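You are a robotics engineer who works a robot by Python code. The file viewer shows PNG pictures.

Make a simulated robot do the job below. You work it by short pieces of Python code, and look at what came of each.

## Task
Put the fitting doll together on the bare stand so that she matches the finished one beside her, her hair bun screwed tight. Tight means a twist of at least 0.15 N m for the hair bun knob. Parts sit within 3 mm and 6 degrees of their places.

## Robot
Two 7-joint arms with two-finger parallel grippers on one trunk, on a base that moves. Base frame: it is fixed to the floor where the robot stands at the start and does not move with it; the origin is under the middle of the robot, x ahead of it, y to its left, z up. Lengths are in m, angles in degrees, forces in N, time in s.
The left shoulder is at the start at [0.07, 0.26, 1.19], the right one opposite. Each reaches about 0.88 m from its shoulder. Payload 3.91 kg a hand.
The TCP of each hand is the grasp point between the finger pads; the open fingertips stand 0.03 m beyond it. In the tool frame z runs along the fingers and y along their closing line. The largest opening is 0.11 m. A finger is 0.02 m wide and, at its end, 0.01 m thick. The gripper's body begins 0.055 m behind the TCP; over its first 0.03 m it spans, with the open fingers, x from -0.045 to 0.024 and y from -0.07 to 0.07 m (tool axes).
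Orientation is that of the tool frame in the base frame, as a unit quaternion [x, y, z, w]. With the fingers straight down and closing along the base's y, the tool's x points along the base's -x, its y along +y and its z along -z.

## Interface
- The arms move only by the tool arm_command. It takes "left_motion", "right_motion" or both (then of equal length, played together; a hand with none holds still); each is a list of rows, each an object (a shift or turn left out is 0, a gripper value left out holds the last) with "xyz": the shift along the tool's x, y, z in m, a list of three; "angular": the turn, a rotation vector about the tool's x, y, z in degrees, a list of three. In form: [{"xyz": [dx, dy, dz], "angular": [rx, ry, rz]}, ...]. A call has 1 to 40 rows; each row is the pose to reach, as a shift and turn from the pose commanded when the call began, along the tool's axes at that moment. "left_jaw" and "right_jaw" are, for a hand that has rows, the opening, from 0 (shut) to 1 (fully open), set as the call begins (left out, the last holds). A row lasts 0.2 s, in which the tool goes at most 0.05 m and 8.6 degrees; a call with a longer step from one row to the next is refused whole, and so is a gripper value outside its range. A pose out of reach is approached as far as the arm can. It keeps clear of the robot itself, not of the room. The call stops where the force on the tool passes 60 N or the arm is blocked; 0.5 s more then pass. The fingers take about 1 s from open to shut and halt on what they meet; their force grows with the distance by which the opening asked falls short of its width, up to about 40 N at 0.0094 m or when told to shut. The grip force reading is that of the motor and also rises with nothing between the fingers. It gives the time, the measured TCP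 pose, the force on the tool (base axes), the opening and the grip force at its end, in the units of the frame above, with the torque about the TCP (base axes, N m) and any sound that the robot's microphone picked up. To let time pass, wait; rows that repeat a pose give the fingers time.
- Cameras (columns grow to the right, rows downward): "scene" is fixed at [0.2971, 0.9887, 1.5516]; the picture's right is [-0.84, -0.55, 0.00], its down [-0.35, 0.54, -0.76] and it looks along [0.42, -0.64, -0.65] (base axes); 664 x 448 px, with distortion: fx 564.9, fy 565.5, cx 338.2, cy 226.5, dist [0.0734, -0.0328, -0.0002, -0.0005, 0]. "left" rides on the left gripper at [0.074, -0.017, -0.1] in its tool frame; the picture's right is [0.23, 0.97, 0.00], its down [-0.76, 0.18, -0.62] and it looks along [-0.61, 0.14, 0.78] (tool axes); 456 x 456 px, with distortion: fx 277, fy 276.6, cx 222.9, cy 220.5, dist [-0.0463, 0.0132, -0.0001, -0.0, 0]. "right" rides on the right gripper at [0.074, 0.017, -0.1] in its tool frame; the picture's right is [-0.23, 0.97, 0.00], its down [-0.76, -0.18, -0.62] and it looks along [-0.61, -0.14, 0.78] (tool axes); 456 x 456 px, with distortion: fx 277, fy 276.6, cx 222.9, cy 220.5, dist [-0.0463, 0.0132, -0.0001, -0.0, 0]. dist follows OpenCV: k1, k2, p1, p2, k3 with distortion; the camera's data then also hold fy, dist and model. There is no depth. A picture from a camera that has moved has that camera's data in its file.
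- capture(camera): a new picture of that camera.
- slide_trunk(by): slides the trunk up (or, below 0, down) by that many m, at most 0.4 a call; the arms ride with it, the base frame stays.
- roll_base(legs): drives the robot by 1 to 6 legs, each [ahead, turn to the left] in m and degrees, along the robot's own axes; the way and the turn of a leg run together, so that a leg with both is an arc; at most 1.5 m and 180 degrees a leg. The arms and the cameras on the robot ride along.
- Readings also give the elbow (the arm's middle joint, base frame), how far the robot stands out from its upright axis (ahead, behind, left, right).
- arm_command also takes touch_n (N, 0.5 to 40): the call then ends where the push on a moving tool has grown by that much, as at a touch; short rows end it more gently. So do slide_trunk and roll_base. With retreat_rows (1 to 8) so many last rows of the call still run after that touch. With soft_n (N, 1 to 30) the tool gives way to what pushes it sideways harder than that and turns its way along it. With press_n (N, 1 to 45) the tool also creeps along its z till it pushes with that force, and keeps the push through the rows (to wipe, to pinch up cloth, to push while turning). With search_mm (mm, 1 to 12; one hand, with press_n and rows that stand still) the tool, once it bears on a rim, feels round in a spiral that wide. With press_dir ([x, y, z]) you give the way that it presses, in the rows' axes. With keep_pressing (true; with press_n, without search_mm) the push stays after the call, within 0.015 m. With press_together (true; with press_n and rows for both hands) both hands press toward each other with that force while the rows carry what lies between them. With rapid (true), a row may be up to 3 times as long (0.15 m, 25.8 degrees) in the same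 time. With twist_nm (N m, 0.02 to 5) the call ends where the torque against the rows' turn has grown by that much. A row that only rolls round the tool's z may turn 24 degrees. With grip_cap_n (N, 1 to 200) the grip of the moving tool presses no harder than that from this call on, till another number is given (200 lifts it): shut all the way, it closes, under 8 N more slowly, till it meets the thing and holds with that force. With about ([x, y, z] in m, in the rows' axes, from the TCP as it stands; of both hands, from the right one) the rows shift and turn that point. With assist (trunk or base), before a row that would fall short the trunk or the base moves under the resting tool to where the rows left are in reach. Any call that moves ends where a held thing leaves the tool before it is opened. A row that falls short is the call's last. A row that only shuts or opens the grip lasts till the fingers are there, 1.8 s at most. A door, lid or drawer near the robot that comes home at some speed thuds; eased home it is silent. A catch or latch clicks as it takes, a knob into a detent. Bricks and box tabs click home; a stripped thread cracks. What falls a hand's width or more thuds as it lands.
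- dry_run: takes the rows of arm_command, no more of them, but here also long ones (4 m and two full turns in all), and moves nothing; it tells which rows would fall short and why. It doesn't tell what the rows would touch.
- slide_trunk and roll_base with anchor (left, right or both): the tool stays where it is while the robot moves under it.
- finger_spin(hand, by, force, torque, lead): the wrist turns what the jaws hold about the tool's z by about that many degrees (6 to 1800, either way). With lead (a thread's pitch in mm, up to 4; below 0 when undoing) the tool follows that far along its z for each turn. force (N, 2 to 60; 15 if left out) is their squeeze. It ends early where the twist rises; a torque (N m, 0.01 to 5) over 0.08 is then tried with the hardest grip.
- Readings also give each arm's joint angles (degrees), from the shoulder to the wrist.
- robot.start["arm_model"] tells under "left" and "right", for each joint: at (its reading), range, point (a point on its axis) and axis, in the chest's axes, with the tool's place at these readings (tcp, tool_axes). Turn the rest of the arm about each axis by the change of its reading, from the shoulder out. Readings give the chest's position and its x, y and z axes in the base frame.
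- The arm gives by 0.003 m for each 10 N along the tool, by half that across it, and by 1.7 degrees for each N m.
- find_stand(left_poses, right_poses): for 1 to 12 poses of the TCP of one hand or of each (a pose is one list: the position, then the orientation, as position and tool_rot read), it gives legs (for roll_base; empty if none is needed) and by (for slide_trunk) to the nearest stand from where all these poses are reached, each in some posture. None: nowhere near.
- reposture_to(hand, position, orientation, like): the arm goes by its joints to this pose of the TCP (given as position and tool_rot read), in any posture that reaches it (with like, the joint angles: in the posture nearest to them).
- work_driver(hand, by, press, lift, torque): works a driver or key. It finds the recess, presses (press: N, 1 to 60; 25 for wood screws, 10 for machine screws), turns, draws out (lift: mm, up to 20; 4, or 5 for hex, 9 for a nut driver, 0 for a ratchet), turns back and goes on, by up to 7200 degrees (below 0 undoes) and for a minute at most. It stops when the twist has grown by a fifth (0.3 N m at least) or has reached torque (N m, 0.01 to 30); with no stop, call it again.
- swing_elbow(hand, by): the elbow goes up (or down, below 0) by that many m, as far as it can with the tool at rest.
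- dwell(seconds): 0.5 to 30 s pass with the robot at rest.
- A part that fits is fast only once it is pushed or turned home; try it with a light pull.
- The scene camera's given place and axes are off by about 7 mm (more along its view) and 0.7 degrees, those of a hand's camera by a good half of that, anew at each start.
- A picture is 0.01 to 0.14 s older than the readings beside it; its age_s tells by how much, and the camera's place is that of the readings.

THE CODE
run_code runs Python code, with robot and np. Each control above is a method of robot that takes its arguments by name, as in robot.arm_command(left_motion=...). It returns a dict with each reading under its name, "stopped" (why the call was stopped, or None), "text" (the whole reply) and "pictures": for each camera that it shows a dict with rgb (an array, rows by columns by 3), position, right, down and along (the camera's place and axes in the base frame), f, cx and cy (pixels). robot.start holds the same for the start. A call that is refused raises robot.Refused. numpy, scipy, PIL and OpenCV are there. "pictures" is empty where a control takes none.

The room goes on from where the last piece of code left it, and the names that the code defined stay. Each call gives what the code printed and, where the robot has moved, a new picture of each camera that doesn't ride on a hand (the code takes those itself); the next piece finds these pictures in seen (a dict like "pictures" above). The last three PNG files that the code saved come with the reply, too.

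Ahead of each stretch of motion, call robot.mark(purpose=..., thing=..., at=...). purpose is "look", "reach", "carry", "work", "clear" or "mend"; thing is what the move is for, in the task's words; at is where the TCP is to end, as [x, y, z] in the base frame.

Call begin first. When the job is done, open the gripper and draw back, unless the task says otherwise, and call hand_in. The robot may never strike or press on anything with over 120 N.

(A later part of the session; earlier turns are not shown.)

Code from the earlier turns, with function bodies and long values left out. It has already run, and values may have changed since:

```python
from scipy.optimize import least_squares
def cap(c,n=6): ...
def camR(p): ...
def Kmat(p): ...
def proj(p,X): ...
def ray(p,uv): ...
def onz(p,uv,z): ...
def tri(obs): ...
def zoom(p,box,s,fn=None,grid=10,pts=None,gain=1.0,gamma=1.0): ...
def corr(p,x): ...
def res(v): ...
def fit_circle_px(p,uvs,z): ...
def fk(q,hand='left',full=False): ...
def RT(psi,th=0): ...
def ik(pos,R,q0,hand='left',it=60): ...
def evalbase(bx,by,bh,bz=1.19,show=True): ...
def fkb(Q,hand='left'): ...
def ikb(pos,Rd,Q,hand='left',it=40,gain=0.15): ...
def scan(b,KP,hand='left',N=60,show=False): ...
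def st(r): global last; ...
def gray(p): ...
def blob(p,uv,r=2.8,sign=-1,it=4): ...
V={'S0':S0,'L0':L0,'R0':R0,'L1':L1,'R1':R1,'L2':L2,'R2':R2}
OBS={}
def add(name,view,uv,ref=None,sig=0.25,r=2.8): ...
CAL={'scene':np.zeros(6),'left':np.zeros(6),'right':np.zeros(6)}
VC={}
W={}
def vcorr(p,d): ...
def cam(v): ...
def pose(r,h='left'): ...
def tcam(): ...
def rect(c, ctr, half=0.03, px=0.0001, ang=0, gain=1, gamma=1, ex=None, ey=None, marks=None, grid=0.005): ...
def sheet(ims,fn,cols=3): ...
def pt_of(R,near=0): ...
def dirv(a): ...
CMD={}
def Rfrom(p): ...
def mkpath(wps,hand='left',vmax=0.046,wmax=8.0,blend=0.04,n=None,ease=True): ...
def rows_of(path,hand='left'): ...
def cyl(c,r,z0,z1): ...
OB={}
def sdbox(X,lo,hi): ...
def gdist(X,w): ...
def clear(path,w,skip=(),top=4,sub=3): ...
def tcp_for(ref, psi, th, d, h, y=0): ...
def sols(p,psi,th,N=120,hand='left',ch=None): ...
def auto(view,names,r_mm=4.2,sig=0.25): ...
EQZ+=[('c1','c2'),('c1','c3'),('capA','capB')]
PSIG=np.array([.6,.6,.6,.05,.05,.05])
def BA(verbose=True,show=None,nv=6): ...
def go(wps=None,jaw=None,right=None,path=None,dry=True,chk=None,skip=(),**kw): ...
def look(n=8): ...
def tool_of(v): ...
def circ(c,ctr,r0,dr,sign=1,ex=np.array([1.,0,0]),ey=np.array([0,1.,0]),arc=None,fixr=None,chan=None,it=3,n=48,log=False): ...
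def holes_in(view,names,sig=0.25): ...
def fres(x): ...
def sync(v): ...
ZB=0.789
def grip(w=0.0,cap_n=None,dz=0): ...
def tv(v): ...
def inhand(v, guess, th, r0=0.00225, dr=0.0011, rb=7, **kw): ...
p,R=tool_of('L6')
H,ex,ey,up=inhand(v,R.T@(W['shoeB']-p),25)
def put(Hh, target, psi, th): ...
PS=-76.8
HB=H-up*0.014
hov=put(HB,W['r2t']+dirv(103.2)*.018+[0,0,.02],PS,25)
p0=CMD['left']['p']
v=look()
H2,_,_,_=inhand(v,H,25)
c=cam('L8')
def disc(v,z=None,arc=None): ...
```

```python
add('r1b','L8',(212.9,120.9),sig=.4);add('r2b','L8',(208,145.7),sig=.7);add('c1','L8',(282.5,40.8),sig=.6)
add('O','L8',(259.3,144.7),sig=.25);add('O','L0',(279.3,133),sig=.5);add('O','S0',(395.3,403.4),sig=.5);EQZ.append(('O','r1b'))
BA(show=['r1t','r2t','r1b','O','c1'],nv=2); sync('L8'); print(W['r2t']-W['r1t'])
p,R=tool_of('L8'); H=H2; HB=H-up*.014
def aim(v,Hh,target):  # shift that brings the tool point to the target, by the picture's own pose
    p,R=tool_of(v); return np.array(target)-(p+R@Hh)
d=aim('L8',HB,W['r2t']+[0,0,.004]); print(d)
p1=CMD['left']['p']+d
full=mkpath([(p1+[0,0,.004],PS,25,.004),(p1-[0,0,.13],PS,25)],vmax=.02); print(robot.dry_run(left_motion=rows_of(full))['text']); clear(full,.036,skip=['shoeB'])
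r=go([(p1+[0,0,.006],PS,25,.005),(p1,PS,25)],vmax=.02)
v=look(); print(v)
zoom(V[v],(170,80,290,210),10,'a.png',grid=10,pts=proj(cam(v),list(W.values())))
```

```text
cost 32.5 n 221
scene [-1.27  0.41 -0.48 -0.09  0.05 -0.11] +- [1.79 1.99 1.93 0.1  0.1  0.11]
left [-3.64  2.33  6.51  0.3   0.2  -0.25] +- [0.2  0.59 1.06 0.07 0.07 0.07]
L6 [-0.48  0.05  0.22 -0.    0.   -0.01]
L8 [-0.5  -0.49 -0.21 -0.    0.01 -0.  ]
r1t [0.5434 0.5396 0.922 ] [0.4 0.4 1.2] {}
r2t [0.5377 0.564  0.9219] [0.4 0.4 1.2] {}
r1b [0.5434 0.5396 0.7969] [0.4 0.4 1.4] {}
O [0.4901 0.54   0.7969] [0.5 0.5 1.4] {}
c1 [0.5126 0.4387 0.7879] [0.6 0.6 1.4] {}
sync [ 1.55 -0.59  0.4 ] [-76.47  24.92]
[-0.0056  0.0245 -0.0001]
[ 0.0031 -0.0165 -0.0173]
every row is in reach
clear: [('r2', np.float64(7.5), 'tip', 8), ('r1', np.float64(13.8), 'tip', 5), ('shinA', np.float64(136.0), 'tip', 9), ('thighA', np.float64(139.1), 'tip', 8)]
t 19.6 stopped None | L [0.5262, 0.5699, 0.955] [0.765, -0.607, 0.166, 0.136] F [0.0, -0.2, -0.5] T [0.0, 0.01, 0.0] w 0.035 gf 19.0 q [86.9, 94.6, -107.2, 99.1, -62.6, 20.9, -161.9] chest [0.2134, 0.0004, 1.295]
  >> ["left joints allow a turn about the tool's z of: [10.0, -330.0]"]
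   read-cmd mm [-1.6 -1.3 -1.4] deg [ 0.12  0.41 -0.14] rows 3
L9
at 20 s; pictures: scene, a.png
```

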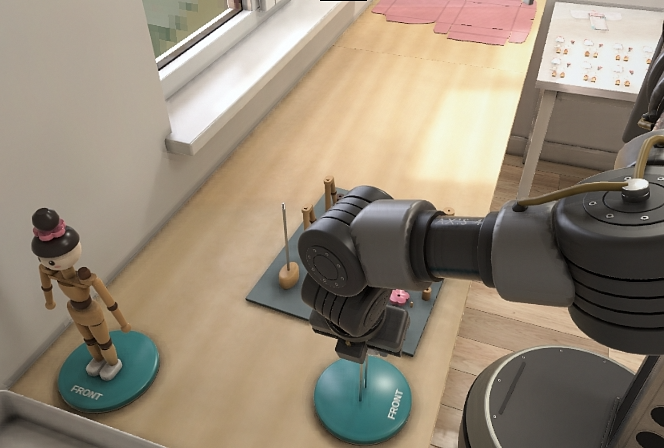

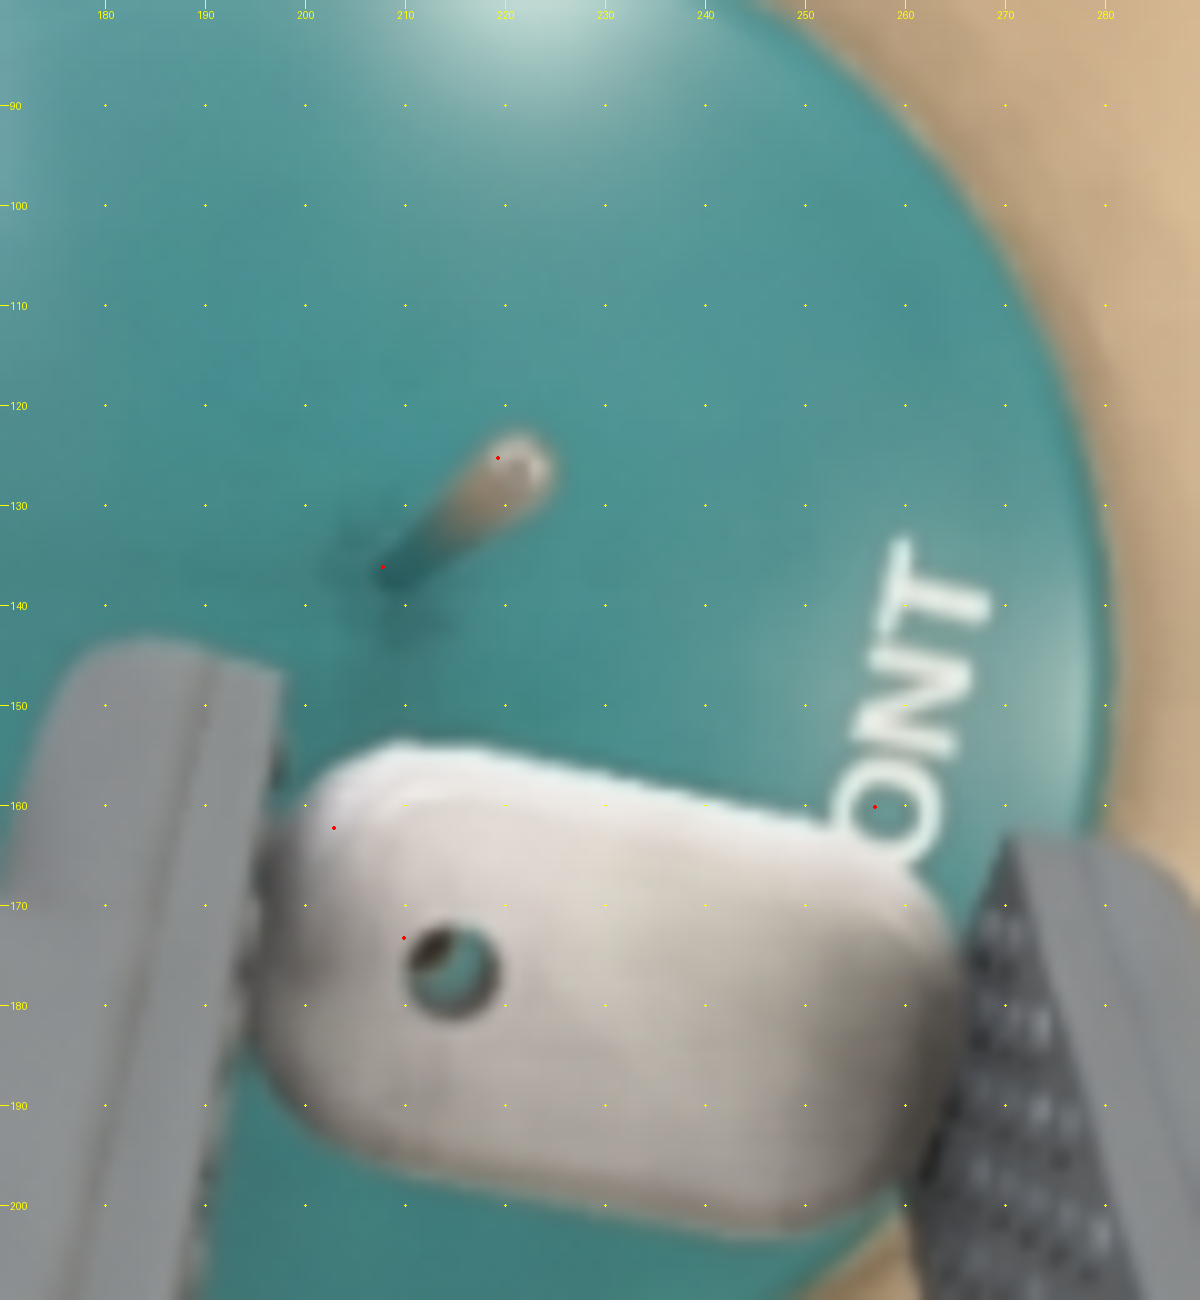

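```python
def loc(v,show=True):
    ks=[k for k in OBS if v in OBS[k] and k in W]; base=corr(V[v],CAL['left']); X=np.array([W[k] for k in ks]); U=np.array([OBS[k][v][0] for k in ks]); sg=np.array([OBS[k][v][1] for k in ks])
    s=least_squares(lambda d:np.r_[((proj(vcorr(base,d),X)-U)/sg[:,None]).ravel(),d/(PSIG*[1.2,1.2,1.2,1,1,1])],np.zeros(6),loss='soft_l1',f_scale=1.5)
    VC[v]=s.x
    if show: print('loc',v,np.round(s.x,2),{k:np.round(proj(cam(v),W[k])-OBS[k][v][0],1).tolist() for k in ks})
def tip(v,k,uv=None,r0=.0018):
    c=cam(v); X=W[k]-[0,0,.001] if uv is None else onz(c,uv,W[k][2]-.001); a0=np.degrees(np.arctan2(*(X-c['position'])[1::-1]))
    X,r_,e=circ(c,X,r0,.0012,sign=-1,chan=[1,0,0],arc=[(a0-100,a0+100)],it=4); print(k,'r %.2f e %.2f'%(r_*1e3,e),proj(c,X)); OBS.setdefault(k,{})[v]=(proj(c,X),0.25)
tip('L9','r1t',(221.3,126.3)); add('O','L9',(258,160.8),sig=.35); add('r1b','L9',(208.5,136.8),sig=.5)
loc('L9'); sync('L9'); print(aim('L9',HB,W['r2t']))
print(disc('L9',arc=[(190,375)]),(W['r1b']+W['r2b'])/2)
```

```text
r1t r 1.93 e 0.06 [220.8967 127.2552]
loc L9 [ 1.12 -0.48  0.03  0.01 -0.01 -0.  ] {'r1b': [0.2, 0.3], 'r1t': [-0.0, -0.2], 'O': [-0.2, 0.3]}
sync [-0.31 -0.44 -0.86] [-76.96  24.95]
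[ 0.0004  0.0005 -0.0031]
(array([0.5403, 0.5512, 0.7949]), np.float64(0.07386143623803988), np.float64(0.04668509839006302)) [0.5406 0.5518 0.7969]
at 20 s; pictures: none, as the robot has not moved
```

```python
def down(dxy,depth,step=0.005,touch=3.0,hold=0,pre=0.001,**kw):
    c=CMD['left']; p=c['p']+[dxy[0],dxy[1],0]; n=max(1,int(np.ceil((depth-pre)/step)))
    zs=[pre]+list(np.linspace(pre,depth,n+1)[1:])+[depth]*hold
    if touch: kw['touch_n']=touch
    return go(path=[(p-[0,0,z],c['R'],c['psi']) for z in zs],dry=False,**kw)
d=aim('L9',HB,W['r2t'])
robot.mark(purpose='carry',thing='shoe',at=put(HB,W['r2b'],PS,25).tolist())
r=down(d,0.028,hold=0)
v=look(); print(v)
zoom(V[v],(150,80,310,230),8,'a.png',grid=10,pts=proj(cam(v),list(W.values())))
```

```text
t 20.8 stopped stopped in row 3 (left hand): the force on the tool changed by as much as was asked; the commanded pose now lies on the row's line, as far along as the tool got | L [0.528, 0.5697, 0.9523] [0.765, -0.607, 0.168, 0.134] F [0.7, 0.5, -0.3] T [0.0, 0.06, -0.01] w 0.035 gf 18.8 q [86.3, 94.3, -107.3, 98.7, -61.9, 21.0, -162.0] chest [0.2132, 0.0004, 1.295]
  >> ["left joints allow a turn about the tool's z of: [10.0, -330.0]", "stopped in row 3 (left hand): the force on the tool changed by as much as was asked; the commanded pose now lies on the row's line, as far along as the tool got"]
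   read-cmd mm [0. 0. 0.] deg [ 0.16  0.1  -0.08] rows 7
L10
at 21 s; pictures: scene, a.png
```

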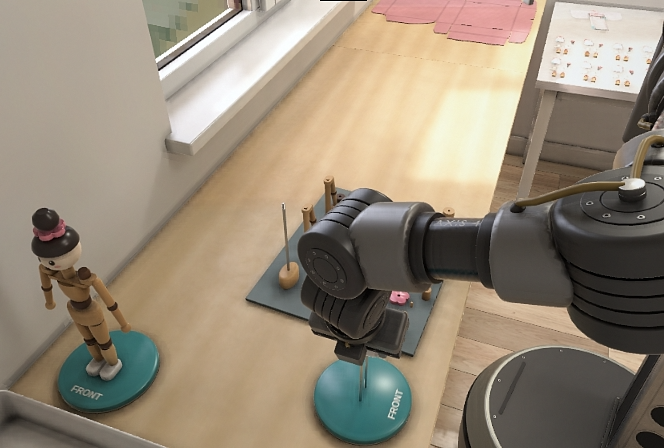

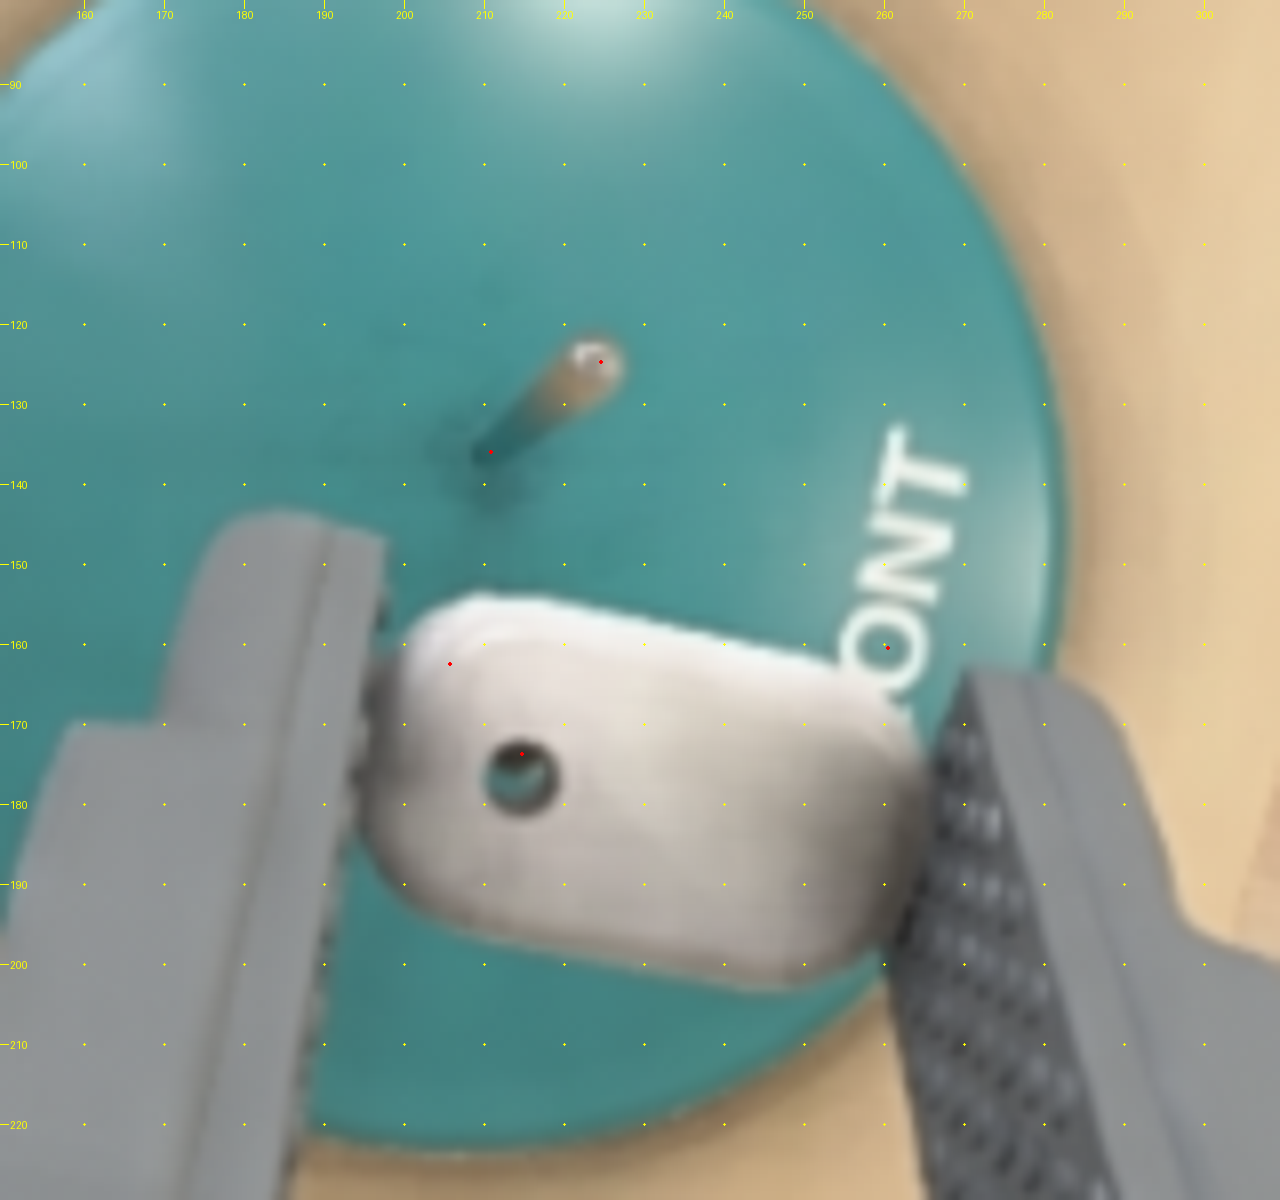

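```python
tip('L10','r1t',(224,125)); add('O','L10',(259.8,160.7),sig=.35); add('r1b','L10',(210.2,136.2),sig=.5)
loc('L10'); sync('L10'); print(aim('L10',HB,W['r2t']))
H3,_,_,_=inhand('L10',H,25)
p,R=tool_of('L10'); t=tv('L10'); an=np.linspace(0,2*np.pi,24)
ring=lambda c,r:[c+r*(np.cos(a)*ex+np.sin(a)*ey) for a in an]
a=rect(t,HB,half=.006,px=.00002,ex=-ey,ey=ex,grid=.001,gamma=.7,marks=ring(HB,.0023)+[R.T@(W['r2t']-p)])
p,R=tool_of('L9');b=rect(tv('L9'),HB,half=.006,px=.00002,ex=-ey,ey=ex,grid=.001,gamma=.7,marks=ring(HB,.0023))
c_=rect(tv('L8'),HB,half=.006,px=.00002,ex=-ey,ey=ex,grid=.001,gamma=.7,marks=ring(HB,.0023))
sheet([a,b,c_],'a.png')
```

```text
r1t r 1.81 e 0.04 [223.7604 125.8704]
loc L10 [-0.11 -0.62  0.28  0.    0.02 -0.  ] {'r1b': [0.2, 0.4], 'r1t': [-0.0, -0.1], 'O': [0.2, 0.2]}
sync [ 0.17  1.92 -0.04] [-76.89  24.94]
[-0.0004 -0.0003  0.0001]
in hand [ 1.8  -8.16 19.03] r 2.25 e 0.00 px [214.8186 176.9208]
at 21 s; pictures: a.png
```

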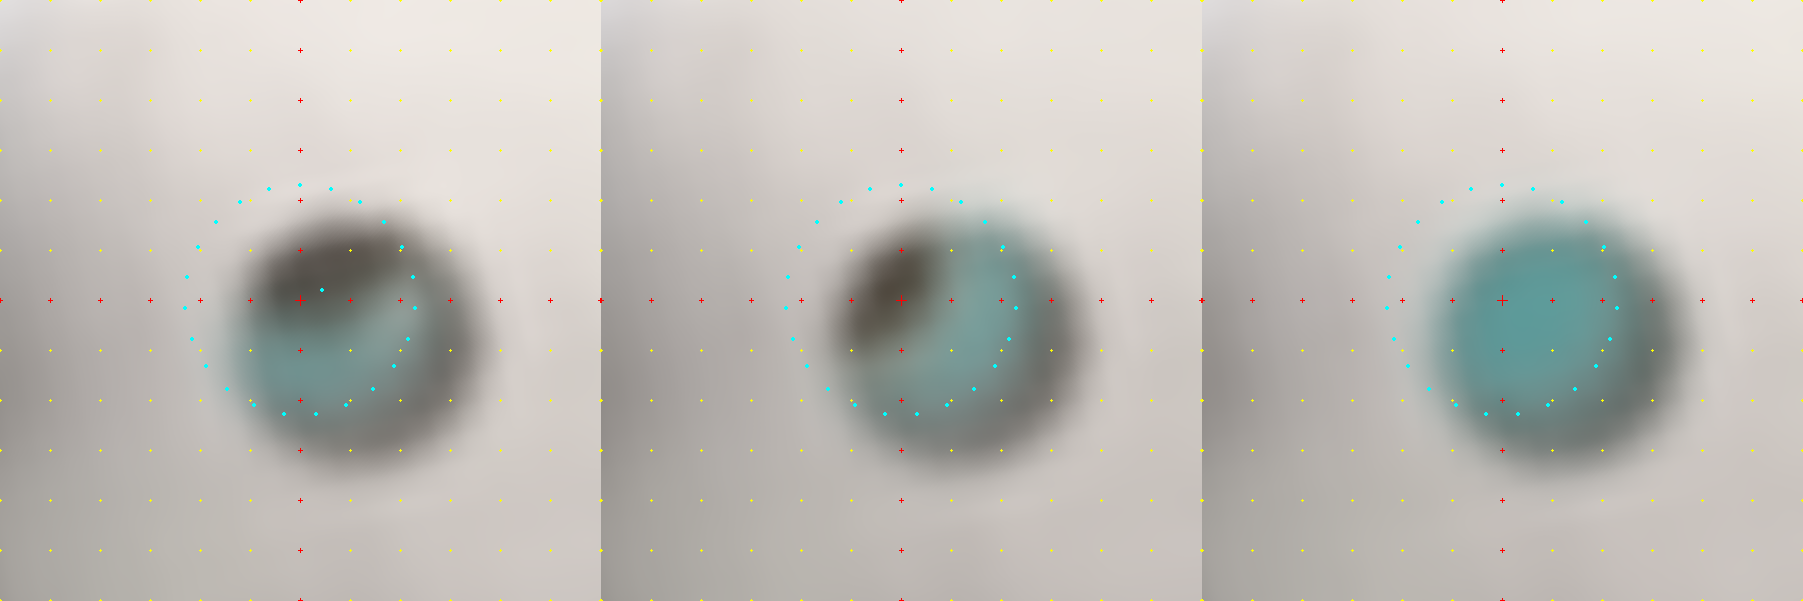

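```python
def downz(dxy,zs,touch=6.0,**kw):
    c=CMD['left']; p=c['p']+[dxy[0],dxy[1],0]
    if touch: kw['touch_n']=touch
    return go(path=[(p-[0,0,z],c['R'],c['psi']) for z in zs],dry=False,**kw)
d=aim('L10',HB,W['r2t'])
r=downz(d,[0,.001,.003,.005,.009,.014,.019,.024])
v=look(); print(v)
zoom(V[v],(150,80,310,230),8,'a.png',grid=10,pts=proj(cam(v),list(W.values())))
```

```text
t 22.8 stopped None | L [0.5254, 0.5701, 0.9273] [0.765, -0.607, 0.168, 0.135] F [0.8, -2.7, 0.3] T [-0.05, -0.03, 0.0] w 0.035 gf 19.1 q [83.2, 92.8, -110.1, 97.1, -56.1, 21.2, -162.4] chest [0.2134, -0.0001, 1.295]
  >> ["left joints allow a turn about the tool's z of: [10.0, -330.0]"]
   read-cmd mm [-2.4 -1.2 -1. ] deg [ 0.07  0.17 -0.09] rows 8
L11
at 23 s; pictures: scene, a.png
```

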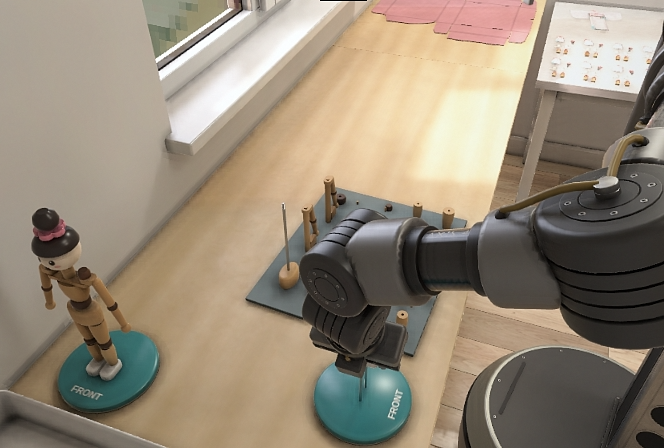

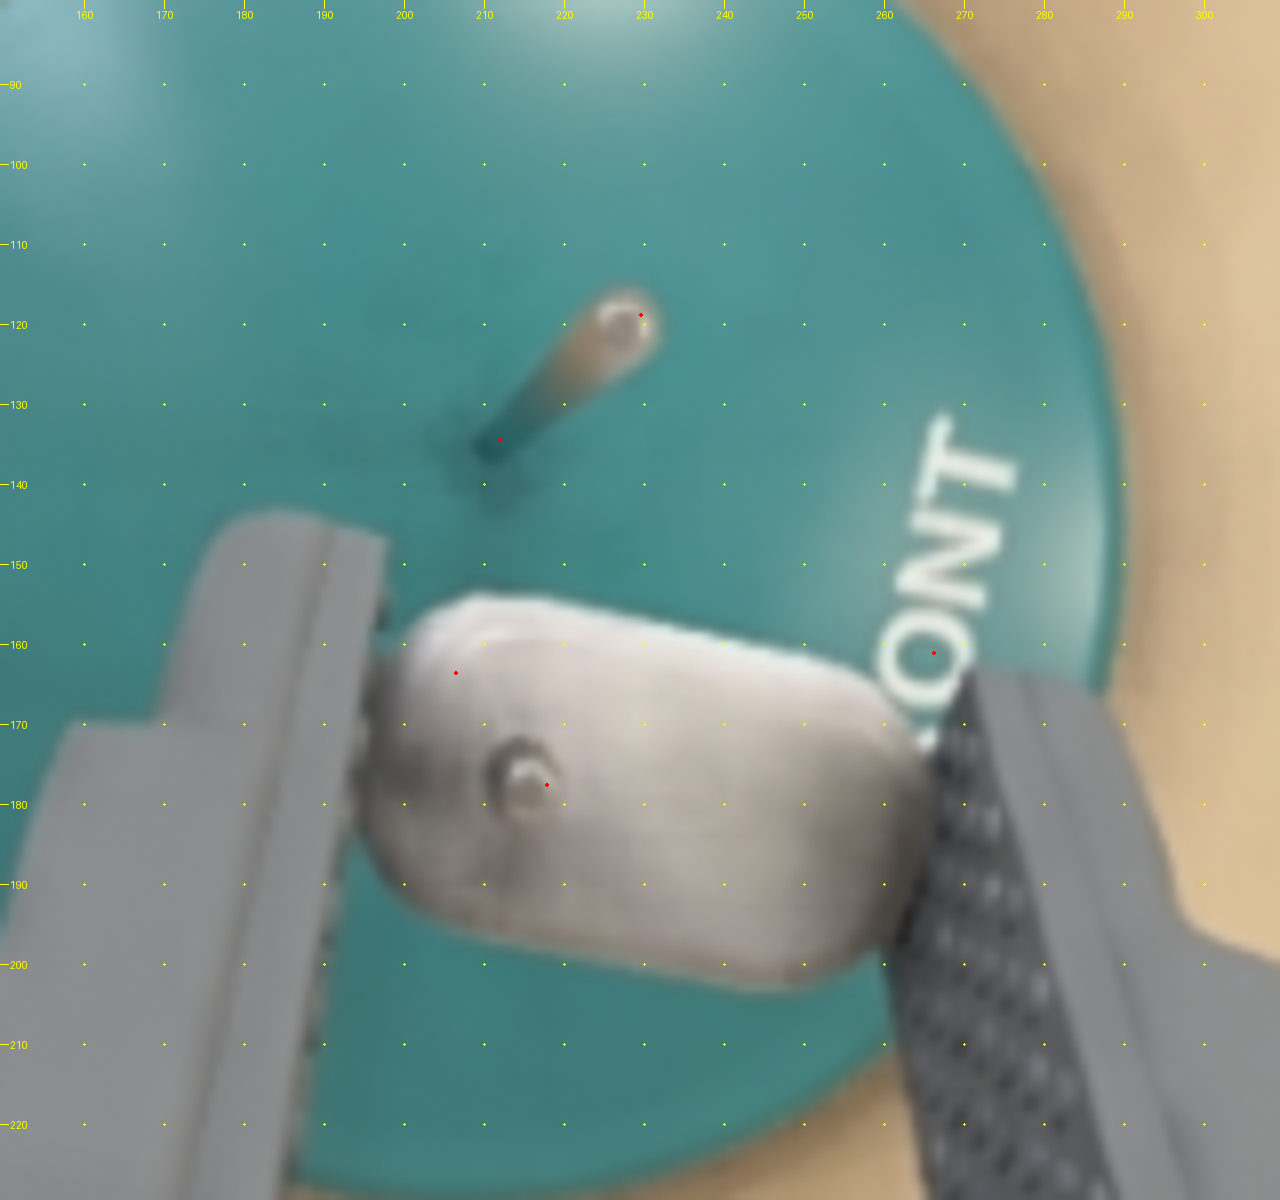

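```python
tip('L11','r1t',(227.5,120.3)); add('O','L11',(265,161.8),sig=.35); add('r1b','L11',(210.5,135.5),sig=.5)
loc('L11'); sync('L11'); d=aim('L11',HB,W['r2b']); print(d)
D=-d[2]
r=downz([.00015,-.0006],list(np.arange(.005,D-.004,.005))+[D-.003,D-.001,D+.0005,D+.002])
v=look(); print(v)
zoom(V[v],(130,0,360,260),6,'a.png',grid=10,pts=proj(cam(v),list(W.values())))
```

```text
r1t r 1.80 e 0.04 [227.3136 121.1423]
loc L11 [-0.44 -1.14  0.31 -0.    0.02 -0.  ] {'r1b': [0.3, 0.1], 'r1t': [-0.0, -0.1], 'O': [0.1, 0.2]}
sync [-0.31  0.06  0.18] [-77.11  25.04]
[ 0.0003  0.     -0.101 ]
t 27.7 stopped None | L [0.5262, 0.5711, 0.8277] [0.765, -0.607, 0.169, 0.134] F [-0.3, -0.7, 3.8] T [-0.01, 0.0, 0.01] w 0.035 gf 18.3 q [68.4, 82.7, -118.4, 87.0, -32.1, 23.3, -160.5] chest [0.2131, -0.0001, 1.2951]
  >> ["left joints allow a turn about the tool's z of: [10.0, -330.0]"]
   read-cmd mm [-1.4  0.3  2.3] deg [ 0.09  0.01 -0.06] rows 23
L12
at 28 s; pictures: scene, a.png
```

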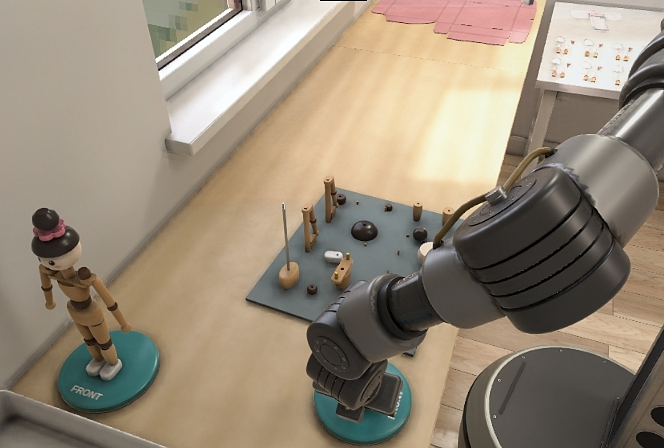

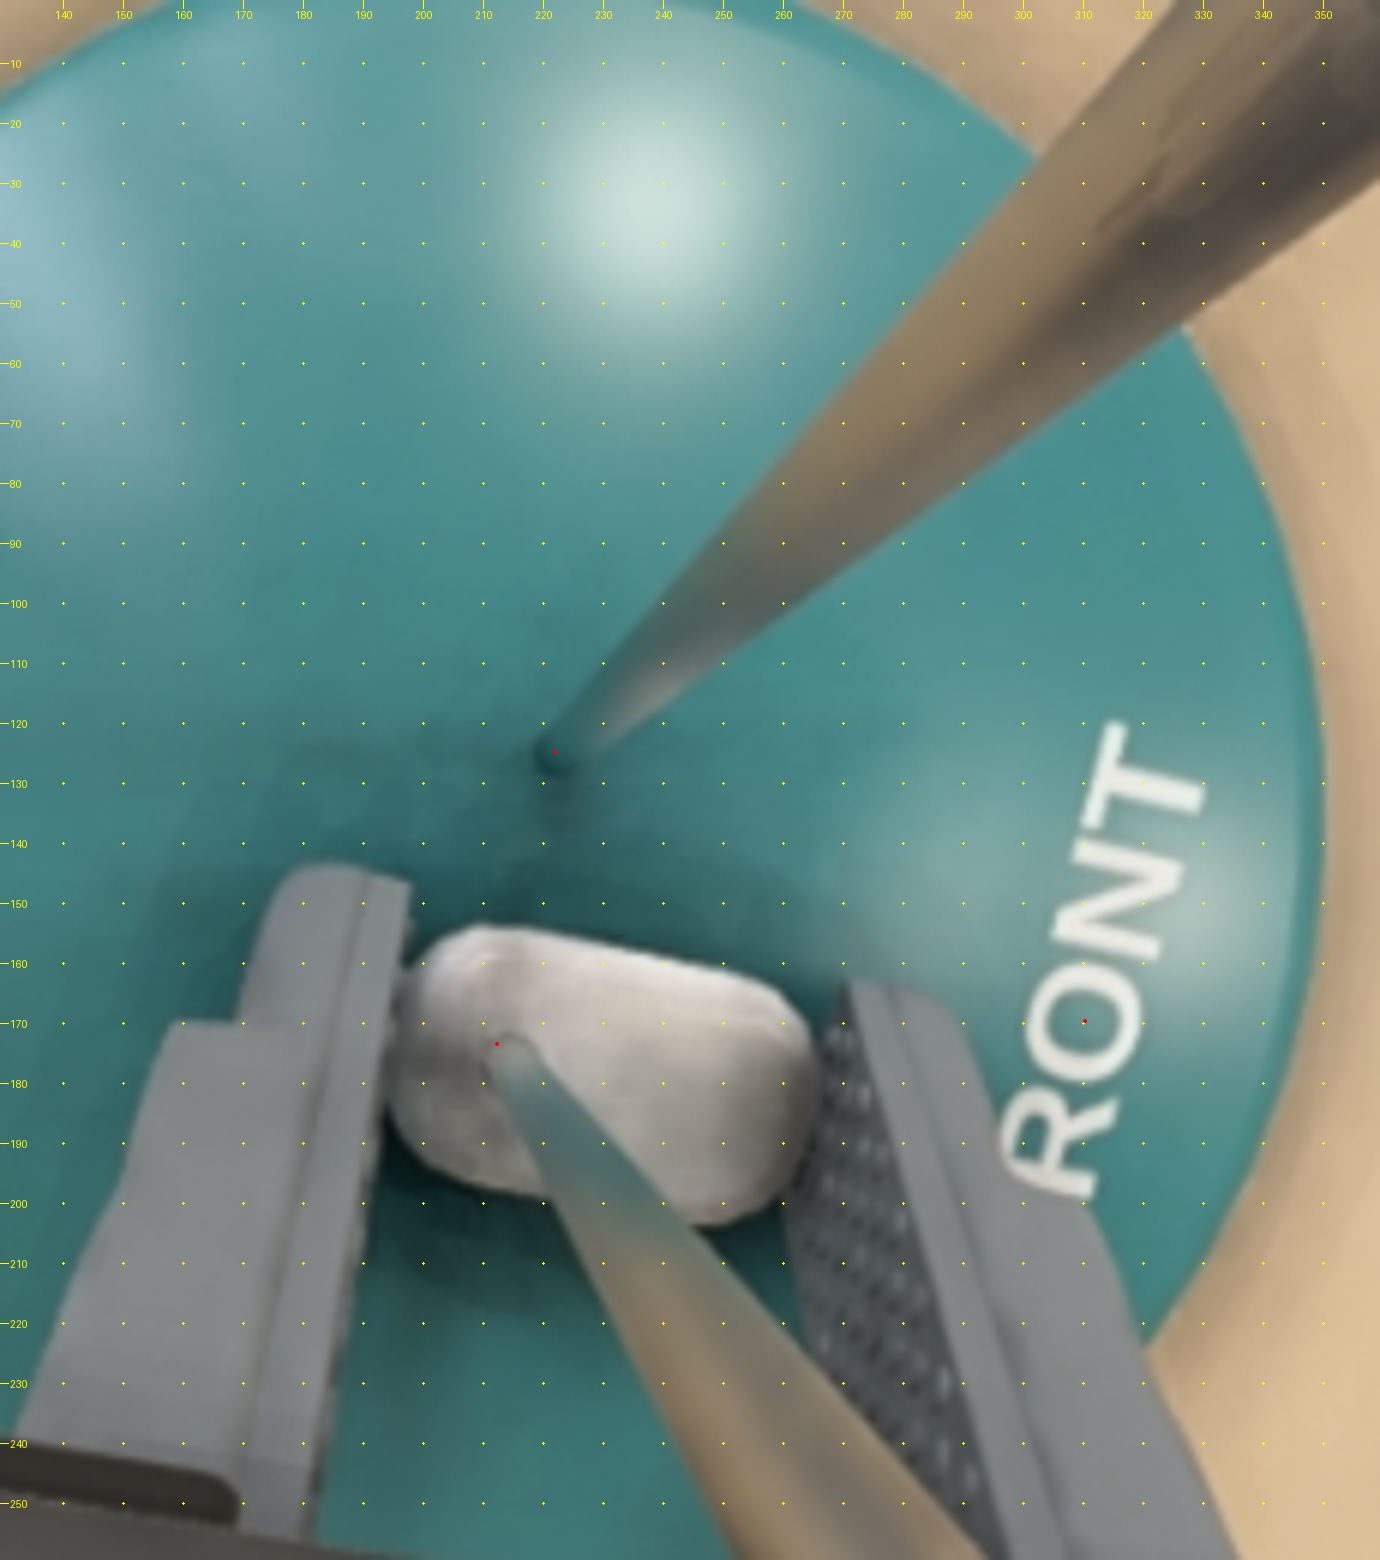

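```python
add('O','L12',(310,169.3),sig=.3); add('r1b','L12',(222.3,125),sig=.5); loc('L12'); sync('L12'); print(aim('L12',HB,W['r2b']))
dzob=W['head'][2]-0.8226
for k in OB: OB[k]=OB[k]+[-.001,0.0005,dzob]
del OB['shoeB']
gA=tcp_for(W['shoeA'],-66,25,.006,ZB+.0008,.008); print(gA)
clear([(gA+[0,0,z],RT(-66,25),0) for z in np.arange(0.2,-.001,-.02)],.05,top=8)
p0=CMD['left']['p']
pl=mkpath([(p0+[0,0,.19],PS,25,.05),(gA+[-.03,0,.2],-66,25,.08),(gA+[0,0,.035],-66,25)])
clear(pl,.05,top=6); print(len(pl),robot.dry_run(left_motion=rows_of(pl))['text'])
```

```text
loc L12 [ 0.02  0.1   0.51  0.    0.   -0.  ] {'r1b': [-0.3, -0.2], 'O': [0.1, 0.1]}
sync [-0.49  1.12  3.1 ] [-76.9   24.97]
[ 0.0005 -0.0006 -0.0011]
[0.7426 0.3302 0.8212]
clear: [('pelvis', np.float64(0.0), 'body', 5), ('chest', np.float64(1.1), 'finger', 10), ('shoeA', np.float64(5.9), 'tip', 10), ('arm1', np.float64(11.8), 'tip', 5), ('arm1post', np.float64(13.7), 'tip', 9), ('pegs', np.float64(40.2), 'tip', 10), ('kneeB', np.float64(50.4), 'body', 10), ('kneeA', np.float64(51.2), 'body', 10)]
clear: [('pelvis', np.float64(0.0), 'body', 15), ('r2', np.float64(9.4), 'body', 0), ('arm1post', np.float64(13.8), 'tip', 15), ('chest', np.float64(15.9), 'finger', 15), ('arm1', np.float64(17.7), 'finger', 14), ('r1', np.float64(19.2), 'tip', 1)]
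16 every row is in reach
at 28 s; pictures: scene
```

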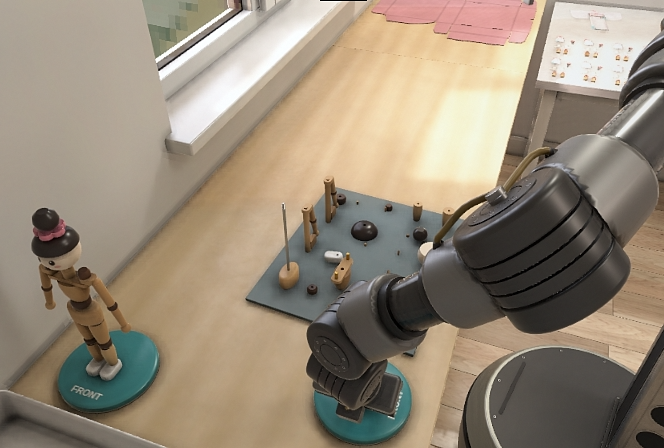

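```python
t=tcam(); 
for uv in[(5,228),(0,229),(300,274)]:
    d=ray(t,uv); print(uv,t['position']+d*(-0.055-t['position'][2])/d[2])
cA=W['shoeA']+dirv(24)*.008
for th in(20,22,25):
  for ps in(-66,-60,-56,-52):
    gA=tcp_for(cA,ps,th,.006,ZB+.0008,0); print(th,ps,end=' '); clear([(gA+[0,0,z],RT(ps,th),0) for z in np.arange(0.1,-.001,-.02)],.047,top=5,sub=1)
sheet([rect(cam('L3'),[.745,.33,.83],half=.07,px=.00015,grid=.01),rect(cam('L1'),[.745,.33,.83],half=.07,px=.00015,grid=.01)],'a.png')
```

```text
(5, 228) [ 0.0232 -0.0541 -0.055 ]
(0, 229) [ 0.0227 -0.0552 -0.055 ]
(300, 274) [ 0.0235  0.0089 -0.055 ]
20 -66 clear: [('pelvis', np.float64(0.0), 'body', 0), ('shoeA', np.float64(4.4), 'tip', 5), ('chest', np.float64(6.8), 'finger', 5), ('arm1', np.float64(12.0), 'finger', 1), ('arm1post', np.float64(13.7), 'finger', 2)]
20 -60 clear: [('shoeA', np.float64(4.4), 'tip', 5), ('pelvis', np.float64(7.2), 'body', 0), ('chest', np.float64(9.8), 'finger', 5), ('arm1', np.float64(13.0), 'tip', 0), ('arm1post', np.float64(15.0), 'tip', 1)]
20 -56 clear: [('shoeA', np.float64(4.5), 'tip', 5), ('pelvis', np.float64(11.3), 'body', 0), ('chest', np.float64(11.5), 'finger', 5), ('arm1', np.float64(13.7), 'tip', 0), ('arm1post', np.float64(15.7), 'tip', 1)]
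20 -52 clear: [('shoeA', np.float64(4.6), 'tip', 5), ('chest', np.float64(13.1), 'finger', 5), ('arm1', np.float64(14.9), 'tip', 0), ('pelvis', np.float64(15.0), 'body', 0), ('arm1post', np.float64(16.9), 'tip', 1)]
22 -66 clear: [('pelvis', np.float64(0.0), 'body', 0), ('shoeA', np.float64(4.4), 'tip', 5), ('chest', np.float64(4.5), 'finger', 5), ('arm1', np.float64(12.7), 'finger', 1), ('arm1post', np.float64(14.3), 'finger', 2)]
22 -60 clear: [('shoeA', np.float64(4.4), 'tip', 5), ('pelvis', np.float64(7.2), 'body', 0), ('chest', np.float64(7.5), 'finger', 5), ('arm1', np.float64(13.1), 'tip', 0), ('arm1post', np.float64(15.1), 'tip', 5)]
22 -56 clear: [('shoeA', np.float64(4.5), 'tip', 5), ('chest', np.float64(9.2), 'finger', 5), ('pelvis', np.float64(11.3), 'body', 0), ('arm1', np.float64(13.9), 'tip', 0), ('arm1post', np.float64(15.9), 'tip', 5)]
22 -52 clear: [('shoeA', np.float64(4.6), 'tip', 5), ('chest', np.float64(10.8), 'finger', 5), ('pelvis', np.float64(15.0), 'body', 0), ('arm1', np.float64(15.0), 'tip', 0), ('arm1post', np.float64(17.1), 'tip', 5)]
25 -66 clear: [('pelvis', np.float64(0.0), 'body', 0), ('chest', np.float64(1.1), 'finger', 5), ('shoeA', np.float64(4.4), 'tip', 5), ('arm1', np.float64(13.3), 'tip', 0), ('arm1post', np.float64(15.2), 'tip', 4)]
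25 -60 clear: [('chest', np.float64(4.0), 'finger', 5), ('shoeA', np.float64(4.4), 'tip', 5), ('pelvis', np.float64(7.2), 'body', 0), ('arm1', np.float64(13.4), 'tip', 0), ('arm1post', np.float64(15.3), 'tip', 4)]
25 -56 clear: [('shoeA', np.float64(4.5), 'tip', 5), ('chest', np.float64(5.7), 'finger', 5), ('pelvis', np.float64(11.3), 'body', 0), ('arm1', np.float64(14.2), 'tip', 0), ('arm1post', np.float64(16.2), 'tip', 4)]
25 -52 clear: [('shoeA', np.float64(4.6), 'tip', 5), ('chest', np.float64(7.3), 'finger', 5), ('pelvis', np.float64(15.0), 'body', 0), ('arm1', np.float64(15.4), 'tip', 0), ('arm1post', np.float64(17.5), 'tip', 4)]
at 28 s; pictures: a.png
```

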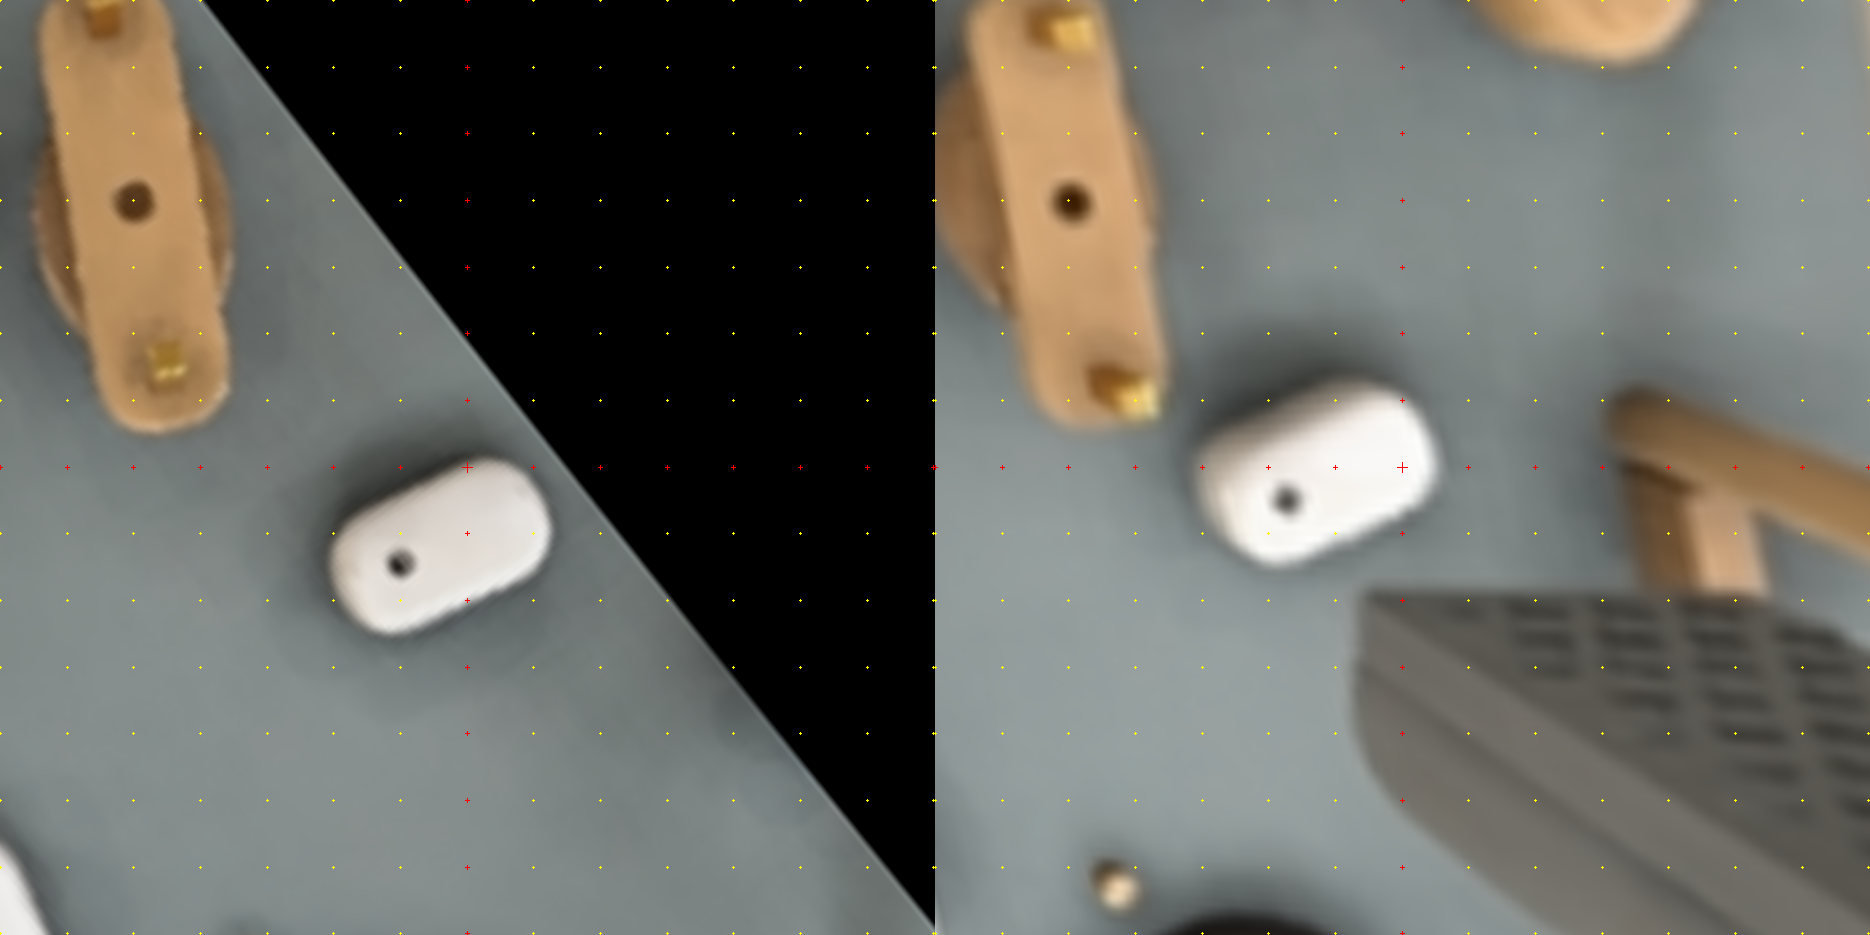

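```python
PA,TA=-59,23
gA=tcp_for(cA,PA,TA,.006,ZB+.0008,0)
c=CMD['left']; p0=c['p']
robot.mark(purpose='clear',thing='shoe',at=(p0+[0,0,.14]).tolist())
r=grip(.047)
robot.mark(purpose='reach',thing='second shoe',at=gA.tolist())
r=go([(p0+[0,0,.185],PS,25,.045),(gA+[-.045,-.01,.19],PA,TA,.08),(gA+[0,0,.075],PA,TA,.03),(gA+[0,0,.035],PA,TA)],chk=.047)
v=look(); print(v)
zoom(V[v],(0,0,456,300),4,'a.png',grid=20,pts=proj(cam(v),list(W.values())))
```

```text
t 28.5 stopped None | L [0.5258, 0.5703, 0.828] [0.765, -0.607, 0.169, 0.134] F [-0.1, 2.0, 4.1] T [0.03, 0.01, -0.02] w 0.0469 gf 0.1 q [68.4, 82.8, -118.3, 87.1, -32.1, 23.2, -160.6] chest [0.213, -0.0, 1.295]
  >> ["left joints allow a turn about the tool's z of: [10.0, -330.0]"]
   read-cmd mm [-1.3 -1.6 -0.5] deg [ 0.09  0.01 -0.06] rows 1
clear: [('pelvis', np.float64(8.3), 'body', 15), ('r2', np.float64(9.4), 'body', 0), ('arm1post', np.float64(15.4), 'tip', 14), ('arm1', np.float64(17.6), 'finger', 14)]
t 32.1 stopped None | L [0.7399, 0.3282, 0.8543] [0.852, -0.484, 0.172, 0.101] F [-0.1, 0.0, 0.2] T [-0.01, 0.03, -0.01] w 0.0474 gf 0.0 q [71.2, 52.2, -102.6, 91.7, -41.4, -3.0, -114.3] chest [0.2133, 0.002, 1.2991]
  >> ["left joints allow a turn about the tool's z of: [70.0, -300.0]"]
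   read-cmd mm [-2.2 -0.5 -2. ] deg [-0.17  0.27 -0.27] rows 16
L13
at 32 s; pictures: scene, a.png
```

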